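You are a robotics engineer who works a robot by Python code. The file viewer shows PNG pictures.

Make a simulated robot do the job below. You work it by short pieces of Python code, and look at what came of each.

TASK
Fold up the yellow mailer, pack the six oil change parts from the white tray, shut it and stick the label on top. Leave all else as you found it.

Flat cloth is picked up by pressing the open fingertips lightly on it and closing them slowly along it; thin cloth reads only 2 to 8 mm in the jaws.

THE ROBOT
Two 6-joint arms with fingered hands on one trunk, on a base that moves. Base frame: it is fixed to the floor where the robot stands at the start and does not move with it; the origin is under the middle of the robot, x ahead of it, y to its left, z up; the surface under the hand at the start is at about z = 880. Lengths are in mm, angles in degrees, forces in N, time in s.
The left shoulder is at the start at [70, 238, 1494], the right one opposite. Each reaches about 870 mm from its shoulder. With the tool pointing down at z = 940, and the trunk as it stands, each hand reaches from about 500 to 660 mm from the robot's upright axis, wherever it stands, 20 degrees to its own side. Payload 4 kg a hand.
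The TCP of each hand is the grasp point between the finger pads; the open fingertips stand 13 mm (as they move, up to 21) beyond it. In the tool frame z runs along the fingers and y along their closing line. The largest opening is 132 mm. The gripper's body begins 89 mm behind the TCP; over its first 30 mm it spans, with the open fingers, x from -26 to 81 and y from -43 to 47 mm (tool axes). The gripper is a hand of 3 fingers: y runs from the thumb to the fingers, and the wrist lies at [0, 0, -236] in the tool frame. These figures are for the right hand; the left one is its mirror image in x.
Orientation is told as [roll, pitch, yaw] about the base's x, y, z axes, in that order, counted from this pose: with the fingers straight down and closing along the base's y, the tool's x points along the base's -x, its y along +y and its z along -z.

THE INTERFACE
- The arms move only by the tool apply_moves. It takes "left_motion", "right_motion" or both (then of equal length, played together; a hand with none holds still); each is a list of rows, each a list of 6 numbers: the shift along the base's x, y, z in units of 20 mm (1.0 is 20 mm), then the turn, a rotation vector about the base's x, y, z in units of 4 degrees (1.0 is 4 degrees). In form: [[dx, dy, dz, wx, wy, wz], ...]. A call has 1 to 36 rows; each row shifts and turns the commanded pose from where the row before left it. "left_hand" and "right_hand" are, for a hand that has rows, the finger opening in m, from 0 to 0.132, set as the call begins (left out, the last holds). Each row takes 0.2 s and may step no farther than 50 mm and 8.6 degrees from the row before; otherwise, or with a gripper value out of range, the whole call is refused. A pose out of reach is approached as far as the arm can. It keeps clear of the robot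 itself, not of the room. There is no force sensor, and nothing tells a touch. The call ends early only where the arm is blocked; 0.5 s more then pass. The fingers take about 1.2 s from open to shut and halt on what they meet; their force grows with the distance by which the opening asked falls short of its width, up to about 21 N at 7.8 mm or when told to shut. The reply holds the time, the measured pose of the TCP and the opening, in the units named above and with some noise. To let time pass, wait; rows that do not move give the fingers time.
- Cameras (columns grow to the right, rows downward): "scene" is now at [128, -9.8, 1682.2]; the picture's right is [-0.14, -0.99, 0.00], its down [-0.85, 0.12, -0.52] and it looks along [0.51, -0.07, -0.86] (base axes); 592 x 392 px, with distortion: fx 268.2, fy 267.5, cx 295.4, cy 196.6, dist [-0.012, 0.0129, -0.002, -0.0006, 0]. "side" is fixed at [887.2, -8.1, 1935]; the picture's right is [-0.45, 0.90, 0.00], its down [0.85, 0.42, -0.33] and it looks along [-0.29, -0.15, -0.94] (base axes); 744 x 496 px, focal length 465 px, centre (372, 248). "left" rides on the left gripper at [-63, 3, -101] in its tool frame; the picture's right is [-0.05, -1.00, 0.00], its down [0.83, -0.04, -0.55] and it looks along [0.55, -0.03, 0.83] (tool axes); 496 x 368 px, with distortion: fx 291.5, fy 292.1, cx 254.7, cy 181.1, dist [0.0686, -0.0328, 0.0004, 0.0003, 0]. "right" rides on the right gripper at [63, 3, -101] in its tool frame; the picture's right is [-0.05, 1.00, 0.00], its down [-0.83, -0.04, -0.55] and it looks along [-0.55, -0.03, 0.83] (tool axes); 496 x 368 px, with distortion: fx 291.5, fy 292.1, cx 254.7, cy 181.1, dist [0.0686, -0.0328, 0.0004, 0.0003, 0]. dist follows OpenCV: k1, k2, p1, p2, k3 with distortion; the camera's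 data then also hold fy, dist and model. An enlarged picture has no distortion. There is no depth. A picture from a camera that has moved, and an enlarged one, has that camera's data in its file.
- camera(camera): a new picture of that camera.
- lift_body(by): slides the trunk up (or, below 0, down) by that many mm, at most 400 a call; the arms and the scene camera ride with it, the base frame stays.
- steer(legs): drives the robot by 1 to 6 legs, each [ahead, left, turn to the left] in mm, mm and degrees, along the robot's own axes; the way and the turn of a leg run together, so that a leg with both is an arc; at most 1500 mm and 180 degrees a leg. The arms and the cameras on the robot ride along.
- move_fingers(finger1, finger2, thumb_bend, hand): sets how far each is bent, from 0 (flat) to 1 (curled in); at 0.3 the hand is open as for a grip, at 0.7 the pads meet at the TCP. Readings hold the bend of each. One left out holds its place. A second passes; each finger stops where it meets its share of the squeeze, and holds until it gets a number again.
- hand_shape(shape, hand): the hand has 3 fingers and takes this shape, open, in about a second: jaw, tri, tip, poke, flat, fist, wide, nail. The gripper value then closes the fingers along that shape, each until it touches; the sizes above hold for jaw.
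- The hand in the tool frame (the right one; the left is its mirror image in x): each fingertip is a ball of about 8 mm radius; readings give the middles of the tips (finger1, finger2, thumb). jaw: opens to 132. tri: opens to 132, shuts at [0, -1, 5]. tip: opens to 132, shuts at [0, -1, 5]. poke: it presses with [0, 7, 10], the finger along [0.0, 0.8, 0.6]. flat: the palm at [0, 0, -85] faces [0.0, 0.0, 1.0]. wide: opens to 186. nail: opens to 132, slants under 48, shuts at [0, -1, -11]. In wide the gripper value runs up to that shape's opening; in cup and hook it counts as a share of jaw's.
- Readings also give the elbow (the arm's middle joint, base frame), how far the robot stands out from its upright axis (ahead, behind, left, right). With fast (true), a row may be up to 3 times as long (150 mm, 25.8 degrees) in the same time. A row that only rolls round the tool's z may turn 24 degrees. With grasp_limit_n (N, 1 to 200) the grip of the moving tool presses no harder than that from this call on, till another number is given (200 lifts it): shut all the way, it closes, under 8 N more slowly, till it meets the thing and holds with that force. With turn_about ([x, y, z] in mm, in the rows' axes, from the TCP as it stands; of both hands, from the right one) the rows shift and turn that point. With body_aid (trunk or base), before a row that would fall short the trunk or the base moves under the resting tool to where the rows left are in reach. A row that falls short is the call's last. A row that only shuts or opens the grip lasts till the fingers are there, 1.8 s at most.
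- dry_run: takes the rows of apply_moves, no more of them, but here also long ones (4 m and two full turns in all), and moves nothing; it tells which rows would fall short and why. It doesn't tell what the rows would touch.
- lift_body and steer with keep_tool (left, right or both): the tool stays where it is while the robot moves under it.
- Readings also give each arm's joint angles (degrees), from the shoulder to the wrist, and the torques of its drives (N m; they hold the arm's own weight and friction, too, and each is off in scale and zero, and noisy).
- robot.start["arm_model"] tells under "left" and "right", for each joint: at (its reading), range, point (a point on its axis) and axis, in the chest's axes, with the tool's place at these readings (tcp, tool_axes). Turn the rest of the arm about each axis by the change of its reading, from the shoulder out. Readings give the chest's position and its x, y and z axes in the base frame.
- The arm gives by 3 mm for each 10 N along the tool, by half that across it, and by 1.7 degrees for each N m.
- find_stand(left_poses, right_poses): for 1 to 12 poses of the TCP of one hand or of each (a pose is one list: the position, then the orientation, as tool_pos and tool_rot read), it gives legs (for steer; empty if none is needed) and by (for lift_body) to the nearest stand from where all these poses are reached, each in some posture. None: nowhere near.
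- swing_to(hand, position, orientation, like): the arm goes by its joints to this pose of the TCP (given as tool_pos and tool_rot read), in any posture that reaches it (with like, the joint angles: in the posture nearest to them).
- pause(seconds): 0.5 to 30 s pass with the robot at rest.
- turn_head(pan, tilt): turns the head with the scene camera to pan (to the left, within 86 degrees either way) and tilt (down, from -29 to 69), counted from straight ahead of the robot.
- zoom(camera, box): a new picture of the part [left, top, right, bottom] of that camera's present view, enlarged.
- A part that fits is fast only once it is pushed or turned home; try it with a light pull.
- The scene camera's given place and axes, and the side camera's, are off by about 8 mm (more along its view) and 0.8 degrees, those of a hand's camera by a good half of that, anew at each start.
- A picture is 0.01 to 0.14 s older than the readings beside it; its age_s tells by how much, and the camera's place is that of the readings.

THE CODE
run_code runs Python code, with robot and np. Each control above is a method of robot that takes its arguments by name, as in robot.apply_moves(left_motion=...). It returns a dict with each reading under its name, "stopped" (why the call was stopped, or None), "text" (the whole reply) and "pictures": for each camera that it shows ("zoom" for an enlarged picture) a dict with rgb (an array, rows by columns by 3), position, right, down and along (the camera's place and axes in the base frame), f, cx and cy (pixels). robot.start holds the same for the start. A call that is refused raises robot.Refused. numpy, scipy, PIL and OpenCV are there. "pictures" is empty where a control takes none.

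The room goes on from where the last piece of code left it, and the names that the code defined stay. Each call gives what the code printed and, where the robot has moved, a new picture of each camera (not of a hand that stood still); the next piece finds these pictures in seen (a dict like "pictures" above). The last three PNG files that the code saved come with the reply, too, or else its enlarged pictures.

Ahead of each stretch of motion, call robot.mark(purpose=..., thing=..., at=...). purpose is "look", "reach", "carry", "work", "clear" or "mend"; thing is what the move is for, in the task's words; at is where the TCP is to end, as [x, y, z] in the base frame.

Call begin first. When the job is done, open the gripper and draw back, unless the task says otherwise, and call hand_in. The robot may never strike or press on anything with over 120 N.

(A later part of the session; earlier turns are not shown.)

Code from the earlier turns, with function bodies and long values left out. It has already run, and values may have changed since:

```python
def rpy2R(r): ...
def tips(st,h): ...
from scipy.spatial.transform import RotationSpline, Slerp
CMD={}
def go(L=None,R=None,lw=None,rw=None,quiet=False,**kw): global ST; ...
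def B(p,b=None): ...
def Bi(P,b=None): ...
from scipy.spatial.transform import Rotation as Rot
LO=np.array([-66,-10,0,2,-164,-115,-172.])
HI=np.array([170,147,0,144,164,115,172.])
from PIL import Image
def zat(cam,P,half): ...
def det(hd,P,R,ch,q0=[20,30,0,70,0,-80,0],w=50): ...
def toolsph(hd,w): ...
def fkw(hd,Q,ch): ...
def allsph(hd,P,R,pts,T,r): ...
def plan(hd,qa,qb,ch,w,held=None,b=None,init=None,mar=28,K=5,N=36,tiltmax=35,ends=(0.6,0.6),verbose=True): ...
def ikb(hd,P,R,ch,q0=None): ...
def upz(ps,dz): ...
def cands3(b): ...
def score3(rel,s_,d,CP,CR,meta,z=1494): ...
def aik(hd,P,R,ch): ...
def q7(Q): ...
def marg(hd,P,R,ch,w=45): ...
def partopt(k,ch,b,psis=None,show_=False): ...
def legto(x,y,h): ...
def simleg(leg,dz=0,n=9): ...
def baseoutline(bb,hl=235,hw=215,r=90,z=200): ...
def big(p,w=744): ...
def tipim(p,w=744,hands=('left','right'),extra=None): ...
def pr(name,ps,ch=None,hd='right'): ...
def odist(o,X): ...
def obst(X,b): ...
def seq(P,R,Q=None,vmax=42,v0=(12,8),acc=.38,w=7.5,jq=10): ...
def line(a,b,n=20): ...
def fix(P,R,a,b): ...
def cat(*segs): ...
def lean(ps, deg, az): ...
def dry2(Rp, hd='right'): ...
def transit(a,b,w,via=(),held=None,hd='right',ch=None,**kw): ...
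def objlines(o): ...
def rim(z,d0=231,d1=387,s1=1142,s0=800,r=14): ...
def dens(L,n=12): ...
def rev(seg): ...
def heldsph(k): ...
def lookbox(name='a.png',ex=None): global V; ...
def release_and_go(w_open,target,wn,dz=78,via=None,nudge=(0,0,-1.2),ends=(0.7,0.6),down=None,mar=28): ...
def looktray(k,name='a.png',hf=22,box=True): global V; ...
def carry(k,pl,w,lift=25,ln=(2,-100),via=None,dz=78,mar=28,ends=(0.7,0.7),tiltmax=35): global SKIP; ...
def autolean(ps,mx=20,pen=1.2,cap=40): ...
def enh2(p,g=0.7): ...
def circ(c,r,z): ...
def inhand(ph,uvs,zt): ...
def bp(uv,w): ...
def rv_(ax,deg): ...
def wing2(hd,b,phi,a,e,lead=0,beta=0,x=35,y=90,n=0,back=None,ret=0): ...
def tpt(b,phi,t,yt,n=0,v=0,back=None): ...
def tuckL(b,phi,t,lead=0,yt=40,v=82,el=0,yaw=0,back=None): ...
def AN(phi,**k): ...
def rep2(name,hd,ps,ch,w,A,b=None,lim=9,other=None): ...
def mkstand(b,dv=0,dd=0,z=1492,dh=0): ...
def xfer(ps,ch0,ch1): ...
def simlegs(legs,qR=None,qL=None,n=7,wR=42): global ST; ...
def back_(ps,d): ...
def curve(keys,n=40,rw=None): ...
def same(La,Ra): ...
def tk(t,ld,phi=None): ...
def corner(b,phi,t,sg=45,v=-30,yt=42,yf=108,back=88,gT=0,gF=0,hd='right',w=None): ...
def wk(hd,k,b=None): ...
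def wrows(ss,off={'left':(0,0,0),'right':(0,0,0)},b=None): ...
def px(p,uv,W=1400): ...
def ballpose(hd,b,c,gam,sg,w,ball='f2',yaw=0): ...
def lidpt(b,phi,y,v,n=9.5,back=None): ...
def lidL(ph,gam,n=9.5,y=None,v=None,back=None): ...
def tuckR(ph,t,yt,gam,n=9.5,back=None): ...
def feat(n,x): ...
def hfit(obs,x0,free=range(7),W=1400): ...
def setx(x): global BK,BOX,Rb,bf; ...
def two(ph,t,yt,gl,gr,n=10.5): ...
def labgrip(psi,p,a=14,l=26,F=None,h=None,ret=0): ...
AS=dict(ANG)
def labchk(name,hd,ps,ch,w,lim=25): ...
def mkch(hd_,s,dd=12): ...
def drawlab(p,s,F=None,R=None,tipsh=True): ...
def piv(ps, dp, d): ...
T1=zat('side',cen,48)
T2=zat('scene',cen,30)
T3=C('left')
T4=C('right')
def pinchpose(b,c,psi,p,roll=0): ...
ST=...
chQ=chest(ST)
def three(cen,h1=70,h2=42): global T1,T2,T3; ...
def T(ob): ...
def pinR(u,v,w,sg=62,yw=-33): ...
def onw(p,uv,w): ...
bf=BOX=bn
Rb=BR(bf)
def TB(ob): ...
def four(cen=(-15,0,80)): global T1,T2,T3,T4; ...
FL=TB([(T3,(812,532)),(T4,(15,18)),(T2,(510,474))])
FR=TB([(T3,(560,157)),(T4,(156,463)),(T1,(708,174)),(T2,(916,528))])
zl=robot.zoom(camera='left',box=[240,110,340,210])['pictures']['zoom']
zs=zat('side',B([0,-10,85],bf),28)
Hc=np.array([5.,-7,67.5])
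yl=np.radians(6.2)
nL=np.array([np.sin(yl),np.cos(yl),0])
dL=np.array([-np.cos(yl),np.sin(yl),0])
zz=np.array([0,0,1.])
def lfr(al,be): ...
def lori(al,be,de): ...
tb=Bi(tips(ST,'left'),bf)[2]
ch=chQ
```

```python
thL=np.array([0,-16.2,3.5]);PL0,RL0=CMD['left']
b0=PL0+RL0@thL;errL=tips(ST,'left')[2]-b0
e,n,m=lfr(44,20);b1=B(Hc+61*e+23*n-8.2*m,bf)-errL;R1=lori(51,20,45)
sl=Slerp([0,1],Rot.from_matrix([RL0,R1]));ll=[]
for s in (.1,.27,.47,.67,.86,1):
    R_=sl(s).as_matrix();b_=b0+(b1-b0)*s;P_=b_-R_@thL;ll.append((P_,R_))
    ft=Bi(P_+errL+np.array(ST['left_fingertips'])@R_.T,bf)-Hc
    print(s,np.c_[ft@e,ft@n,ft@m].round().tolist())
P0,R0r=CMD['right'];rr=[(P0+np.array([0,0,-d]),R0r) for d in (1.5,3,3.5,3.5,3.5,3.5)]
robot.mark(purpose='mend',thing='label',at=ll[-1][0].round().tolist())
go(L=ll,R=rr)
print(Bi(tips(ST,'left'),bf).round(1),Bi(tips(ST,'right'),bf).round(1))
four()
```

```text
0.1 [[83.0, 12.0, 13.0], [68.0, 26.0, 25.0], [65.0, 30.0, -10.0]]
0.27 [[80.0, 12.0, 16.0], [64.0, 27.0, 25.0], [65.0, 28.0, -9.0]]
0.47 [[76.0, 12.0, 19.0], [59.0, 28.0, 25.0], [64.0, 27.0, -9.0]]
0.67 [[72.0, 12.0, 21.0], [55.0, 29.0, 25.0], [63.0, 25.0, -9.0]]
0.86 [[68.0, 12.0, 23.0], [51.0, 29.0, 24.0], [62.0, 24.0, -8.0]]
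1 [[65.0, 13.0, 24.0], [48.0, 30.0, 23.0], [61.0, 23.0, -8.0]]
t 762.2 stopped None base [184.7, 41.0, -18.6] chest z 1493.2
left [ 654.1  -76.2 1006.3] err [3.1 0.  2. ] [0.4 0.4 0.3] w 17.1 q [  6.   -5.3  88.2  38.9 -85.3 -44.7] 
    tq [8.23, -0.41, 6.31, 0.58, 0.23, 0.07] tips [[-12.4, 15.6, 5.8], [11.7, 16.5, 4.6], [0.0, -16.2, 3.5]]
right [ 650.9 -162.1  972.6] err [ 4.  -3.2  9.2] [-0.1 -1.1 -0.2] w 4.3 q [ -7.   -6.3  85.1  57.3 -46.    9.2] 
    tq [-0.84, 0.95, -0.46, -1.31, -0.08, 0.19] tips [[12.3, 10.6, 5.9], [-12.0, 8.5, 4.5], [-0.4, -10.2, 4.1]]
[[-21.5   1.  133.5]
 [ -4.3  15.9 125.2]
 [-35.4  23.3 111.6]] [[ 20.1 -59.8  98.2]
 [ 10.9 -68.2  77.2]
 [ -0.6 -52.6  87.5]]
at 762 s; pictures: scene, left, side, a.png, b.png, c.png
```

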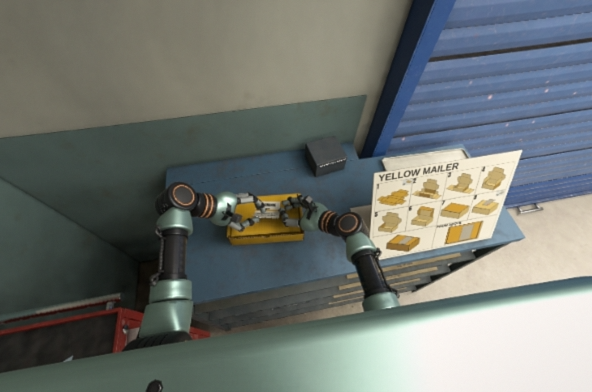

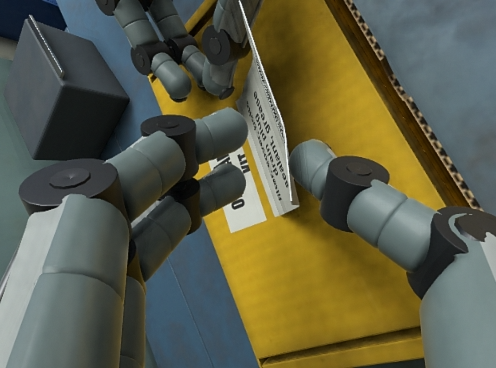

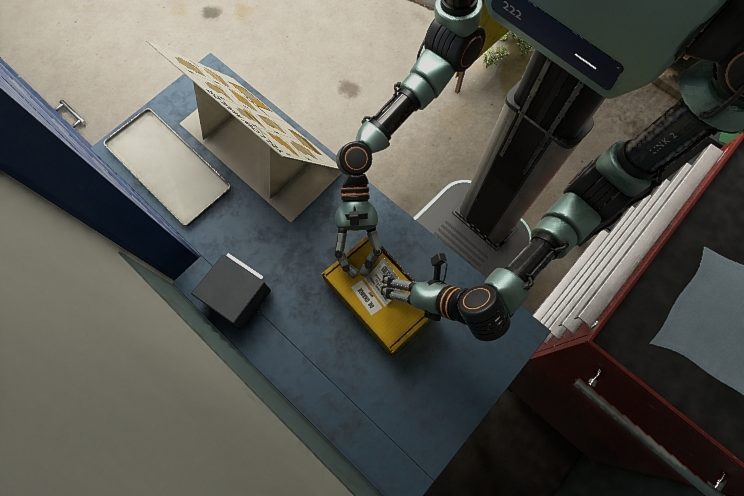

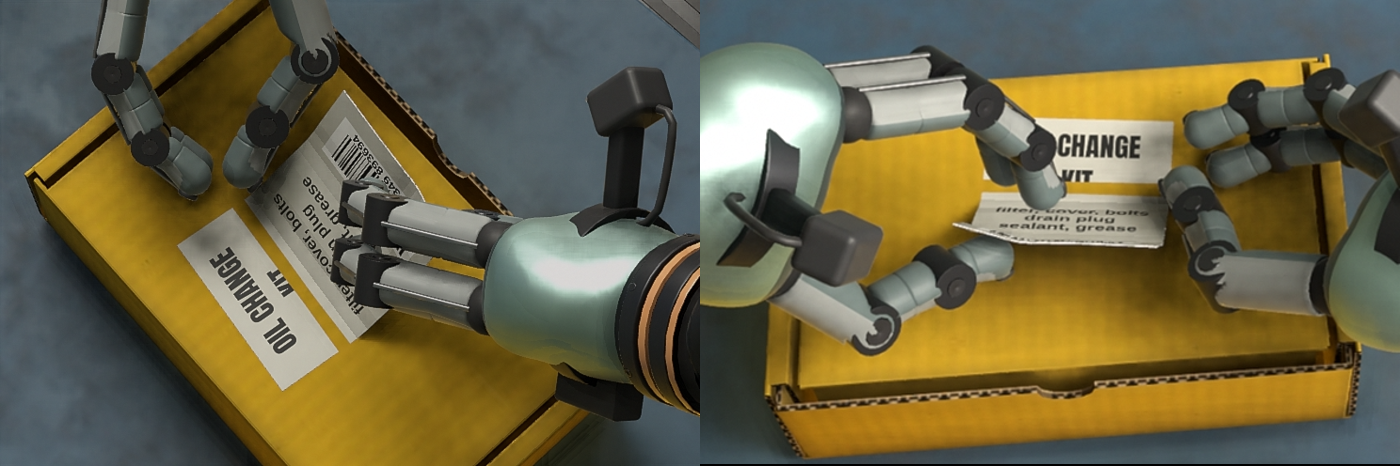

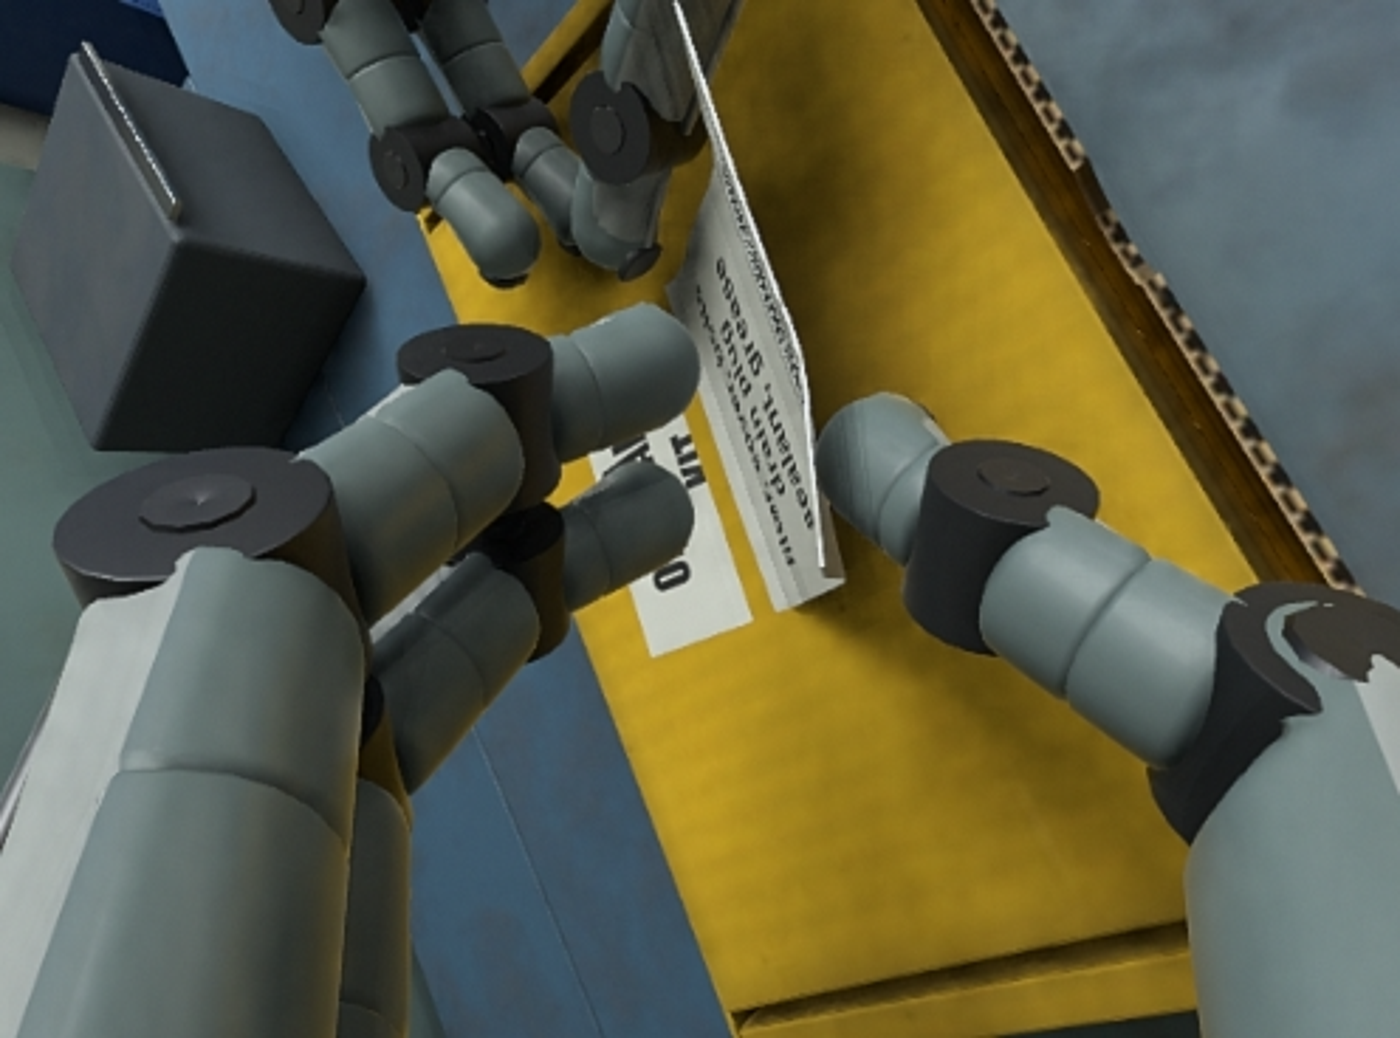

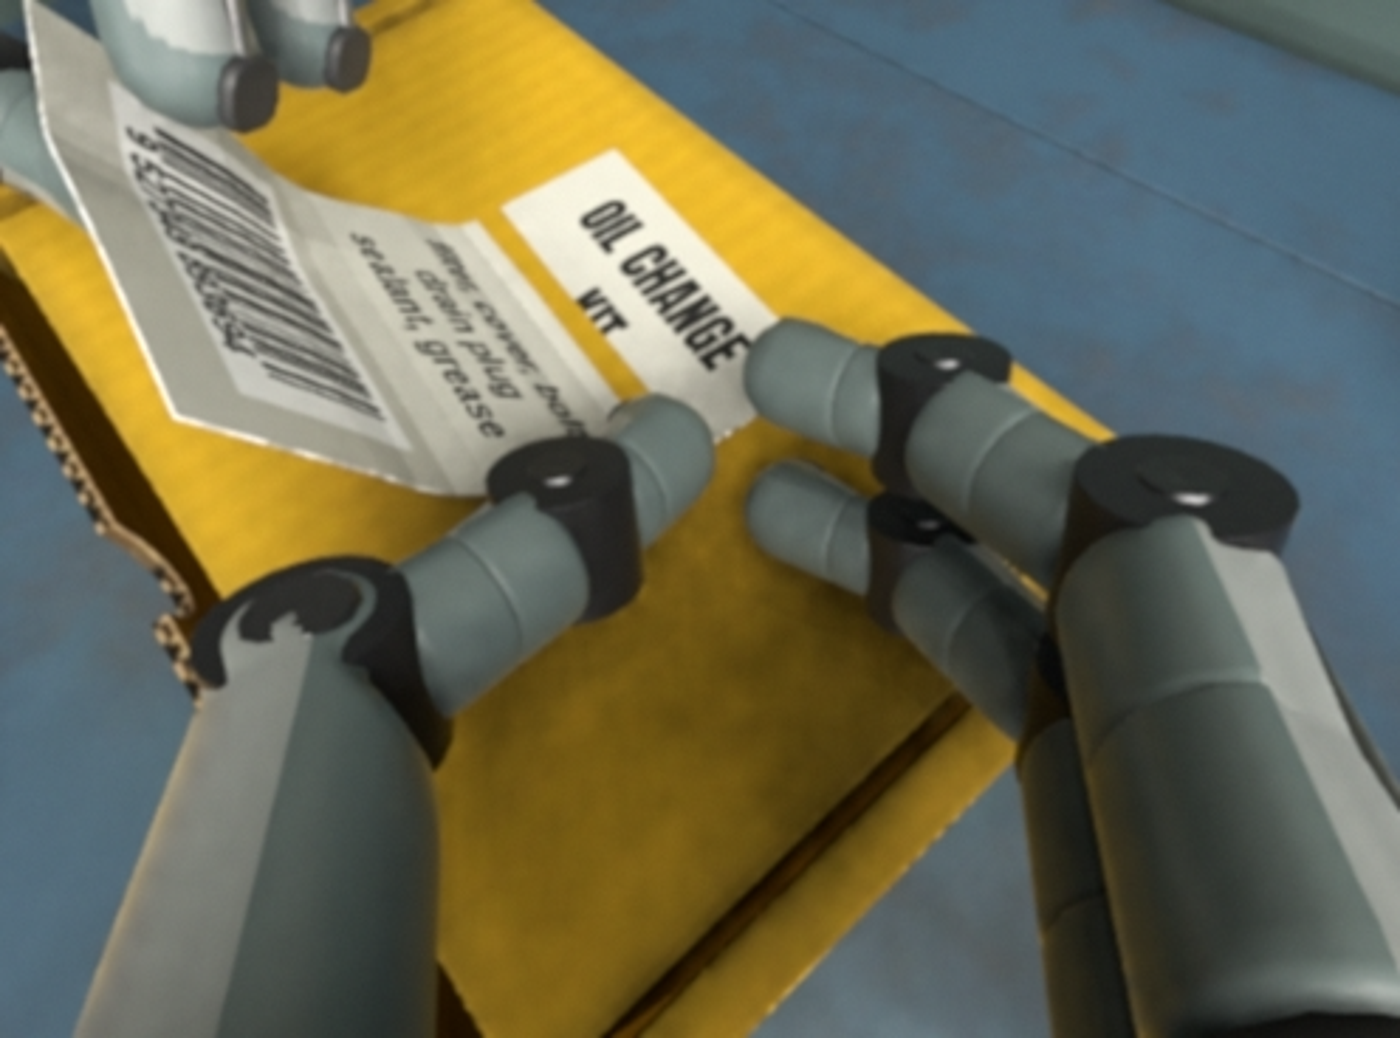

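```python
robot.mark(purpose='mend',thing='label',at=CMD['left'][0].round().tolist())
go(L=[CMD['left']],lw=0,grasp_limit_n=10)
print(Bi(tips(ST,'left'),bf).round(1))
four()
```

```text
t 764.1 stopped None base [184.7, 41.0, -18.6] chest z 1493.2
left [ 653.6  -76.  1006. ] err [2.6 0.2 1.7] [0.4 0.4 0.3] w 0.0 q [  6.   -5.3  88.1  38.9 -85.2 -44.7] 
    tq [7.94, -1.39, 6.15, 0.6, 0.19, 0.08] tips [[-12.0, 4.6, 5.1], [11.5, 4.3, 4.9], [0.3, -8.6, 3.1]]
[[-29.5   6.3 127.1]
 [-13.4  20.6 117.6]
 [-30.5  20.6 115.9]]
at 764 s; pictures: scene, left, side, a.png, b.png, c.png
```

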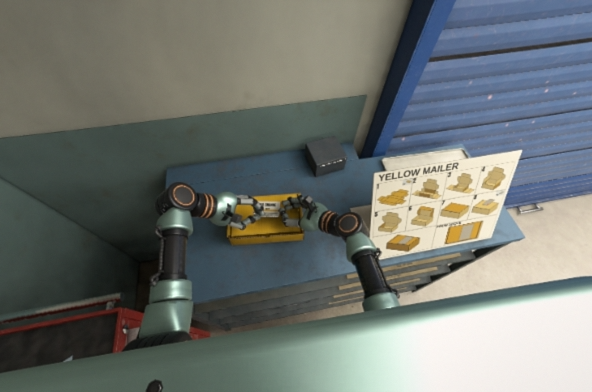

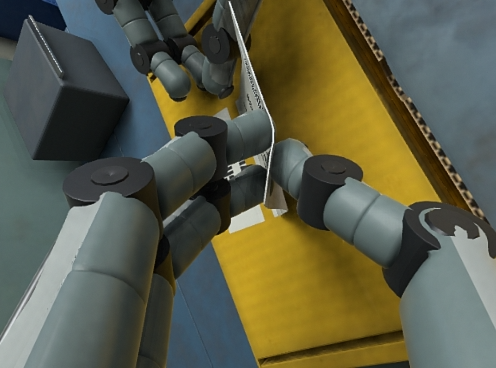

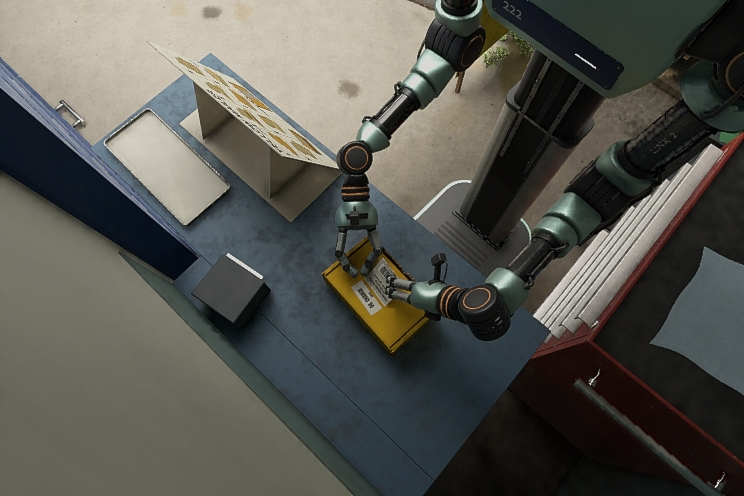

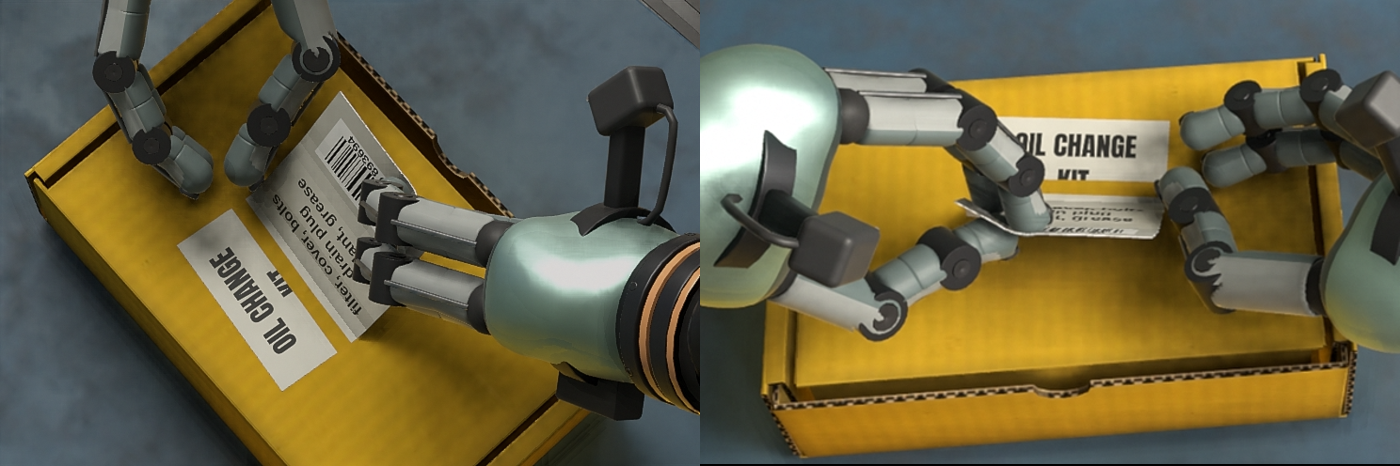

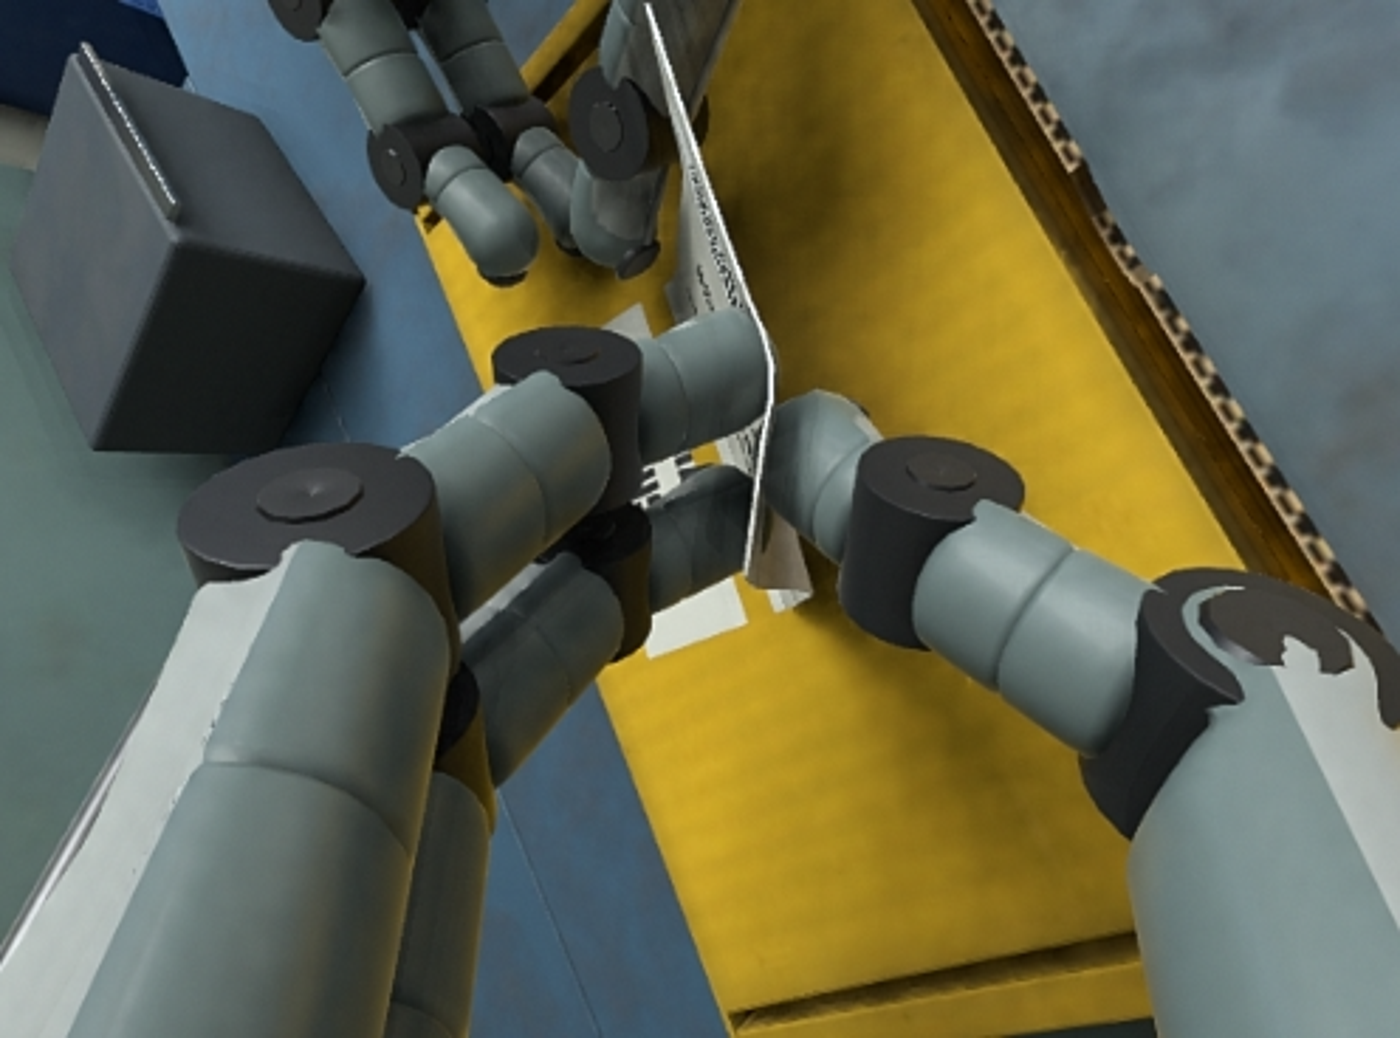

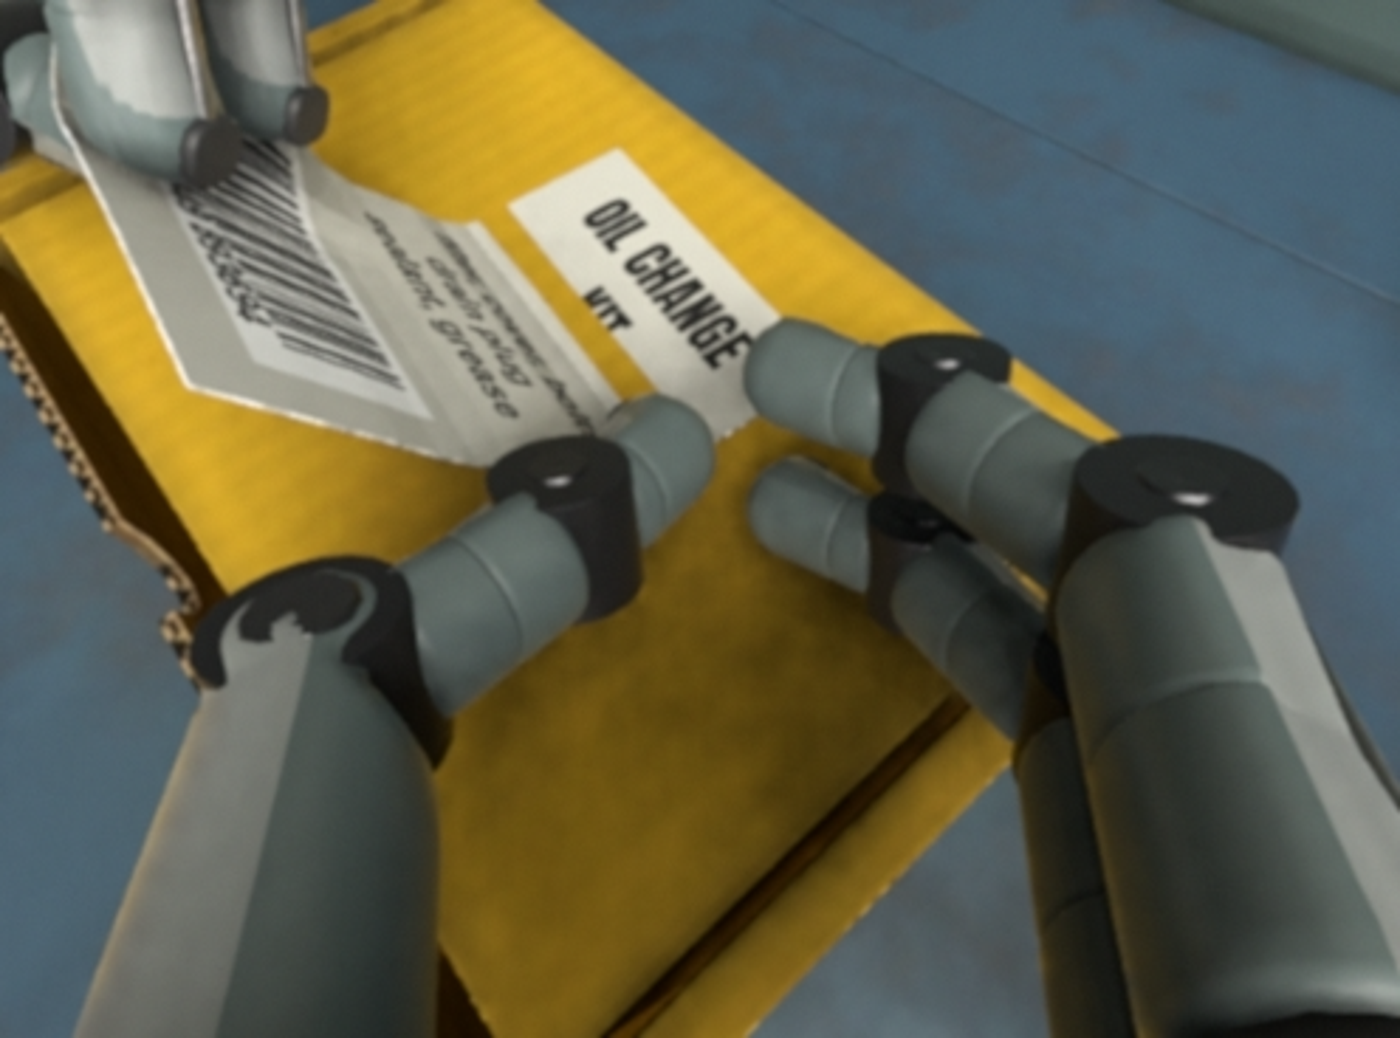

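```python
PLp,RLp=CMD['left'];Hw=B(Hc,bf)-np.array([2.7,0,1.5]);nw=Rb@nL
def peel(da,dr,al0=54):
    Q=Rot.from_rotvec(nw*np.radians(da)).as_matrix();e=Rb@lfr(al0+da,0)[0]
    return Hw+Q@(PLp-Hw)+e*dr,Q@RLp
ll=[peel(*a) for a in ((3,0),(8,0.5),(12,1.5),(14,3))]
robot.mark(purpose='mend',thing='label',at=ll[-1][0].round().tolist())
go(L=ll)
print(Bi(tips(ST,'left'),bf).round(1),Bi(tips(ST,'right'),bf).round(1))
four()
```

```text
t 765.4 stopped None base [184.7, 41.0, -18.6] chest z 1493.2
left [ 666.2  -82.  1014.4] err [3.6 0.6 1.1] [0.  0.4 0.2] w 0.0 q [ 16.1  -5.7  78.1  36.8 -94.7 -34.6] 
    tq [10.02, -0.61, 6.21, 0.59, 0.09, 0.04] tips [[-12.0, 4.6, 5.1], [12.4, 5.9, 5.4], [-0.5, -8.1, 3.9]]
[[-14.6   5.5 136.2]
 [  0.7  19.5 123.2]
 [-18.2  18.7 125.8]] [[ 21.1 -60.1  98. ]
 [ 13.2 -69.3  77.1]
 [  0.3 -52.8  87.3]]
at 765 s; pictures: scene, left, side, a.png, b.png, c.png
```

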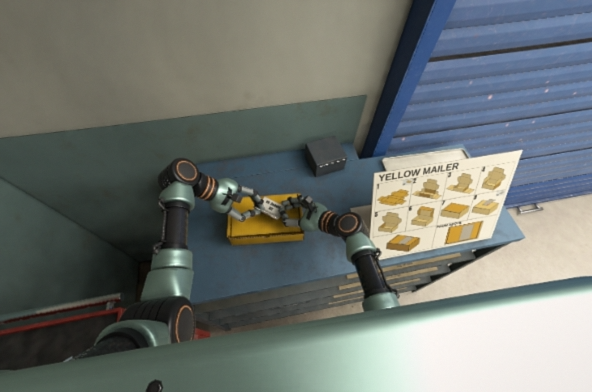

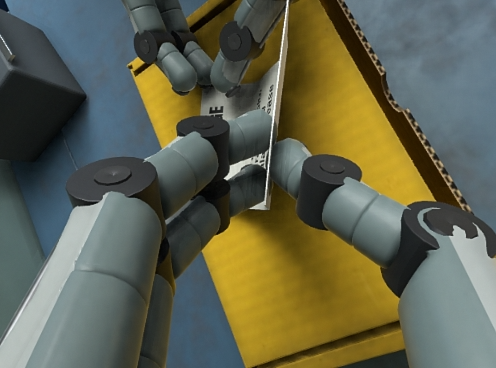

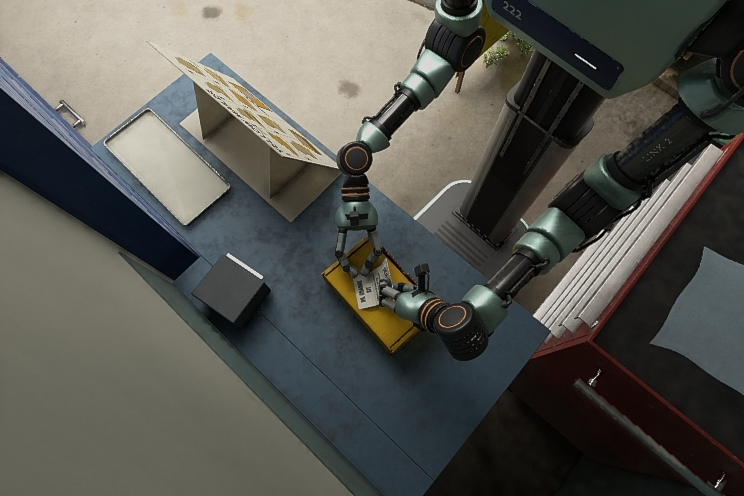

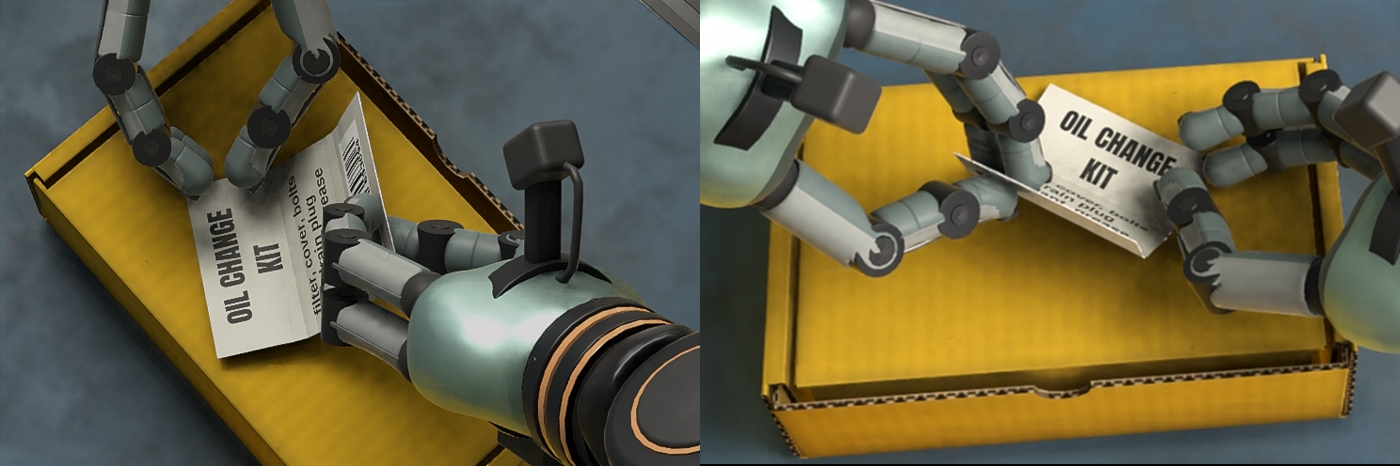

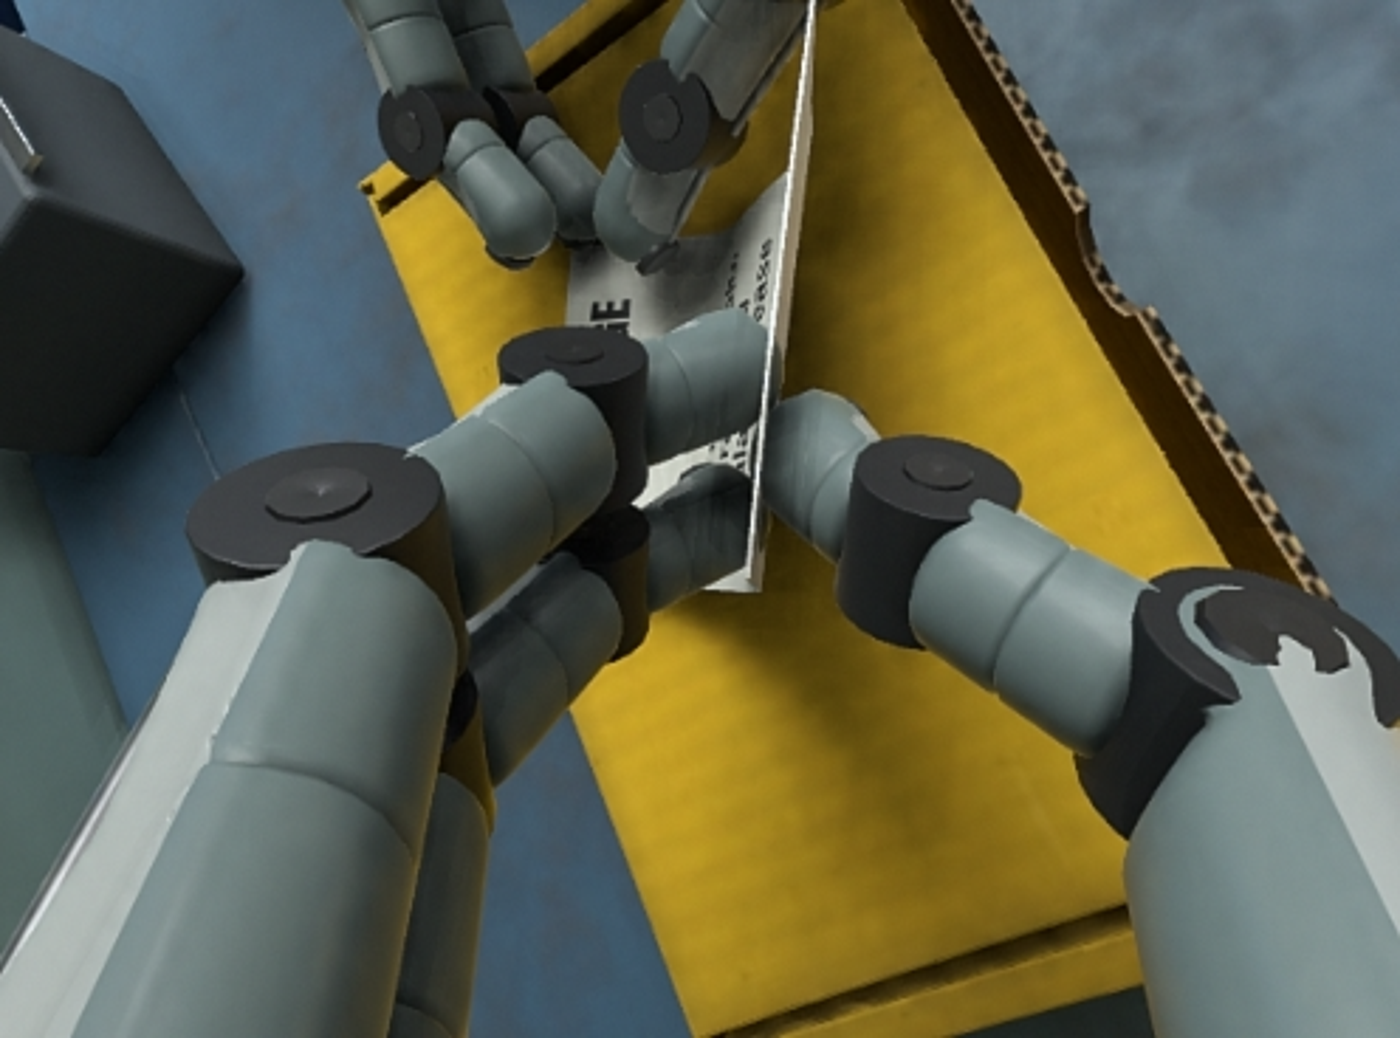

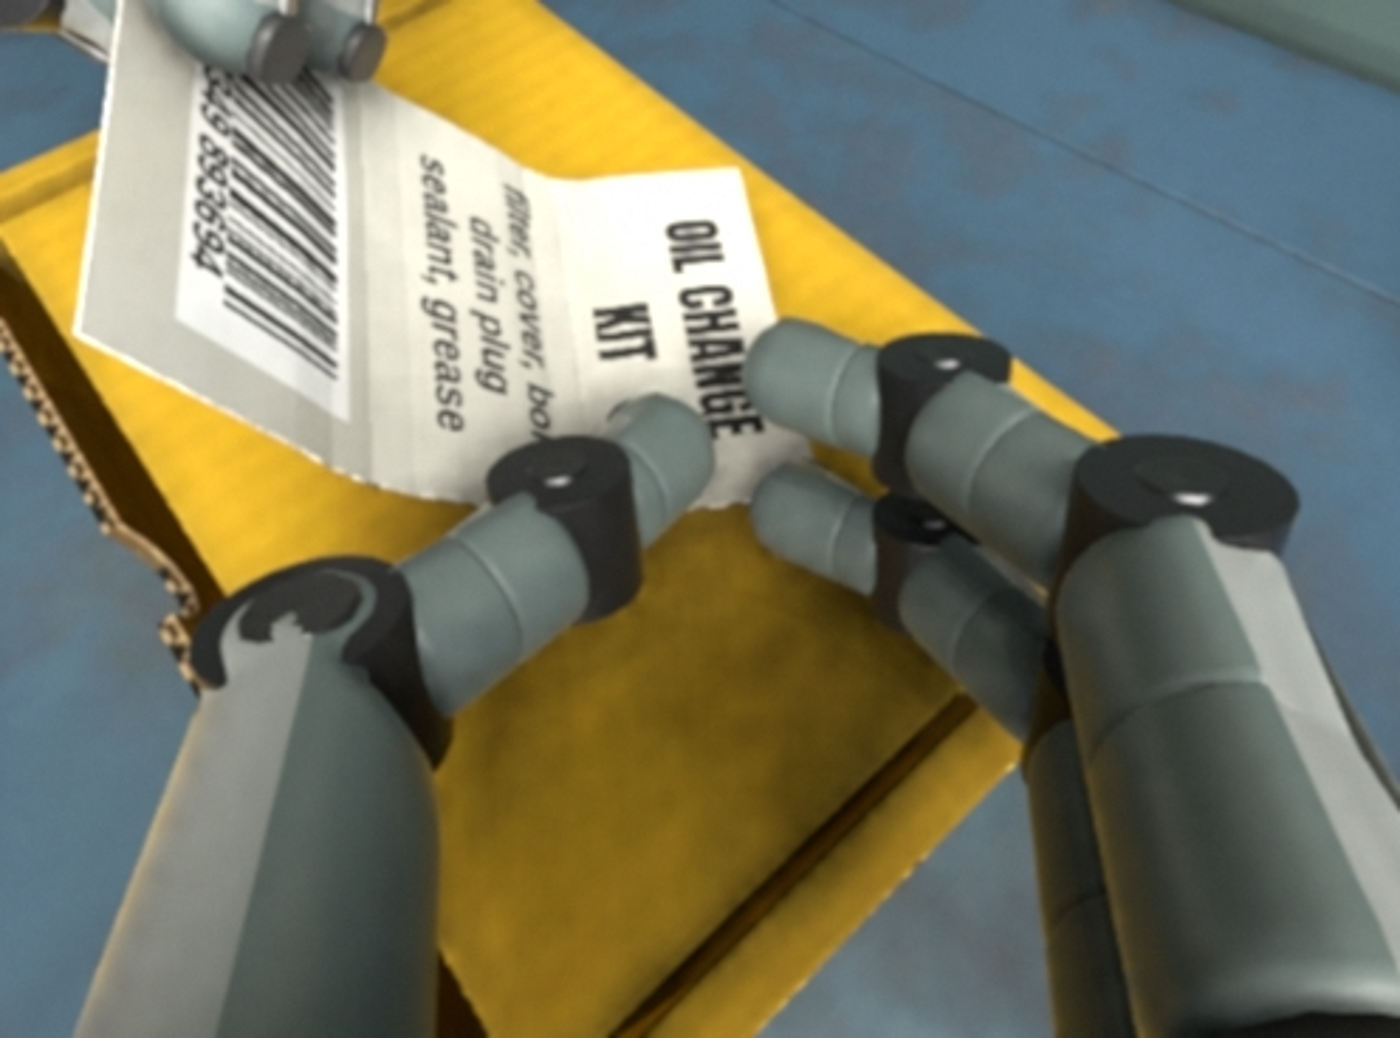

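```python
pts=dict(BL=TB([(T1,(434,718)),(T2,(698,168)),(T4,(739,168))]),
BR=TB([(T3,(570,252)),(T2,(1000,304))]),
FR=TB([(T1,(716,182)),(T2,(890,518)),(T4,(74,331))]),
FL=TB([(T2,(506,304)),(T3,(748,590))]),
h1L=TB([(T4,(540,176)),(T1,(624,670))]),
h2R=TB([(T1,(660,270)),(T3,(790,172)),(T4,(350,475))]))
Pm=np.array(ST['left_tool_pos']);Rm=rpy2R(ST['left_tool_rot'])
for k,(p,r) in pts.items(): print(k,p,r,'tool',((B(p,bf)-Pm)@Rm).round(1))
three(B([5,-10,95],bf),40,26)
```

```text
BL [59.2  0.2 73. ] [0.1, 0.2, 0.2] tool [62.  42.1 55.8]
BR [ 20.  -60.5  77.6] [0.1, 0.1] tool [ 0. 38. 93.]
FR [-49.5 -35.2 131.8] [1.5, 3.7, 2.8] tool [-54.6  -8.1  35.5]
FL [ -7.7  31.1 140.8] [0.3, 0.3] tool [  4.9   1.1 -15.5]
h1L [23.9 19.6 78.7] [0.2, 0.2] tool [50.1  7.3 38.4]
h2R [-34.4 -34.9  99.8] [0.1, 3.5, 3.6] tool [-28.2  -8.5  59.1]
at 765 s; pictures: a.png, b.png, c.png
```

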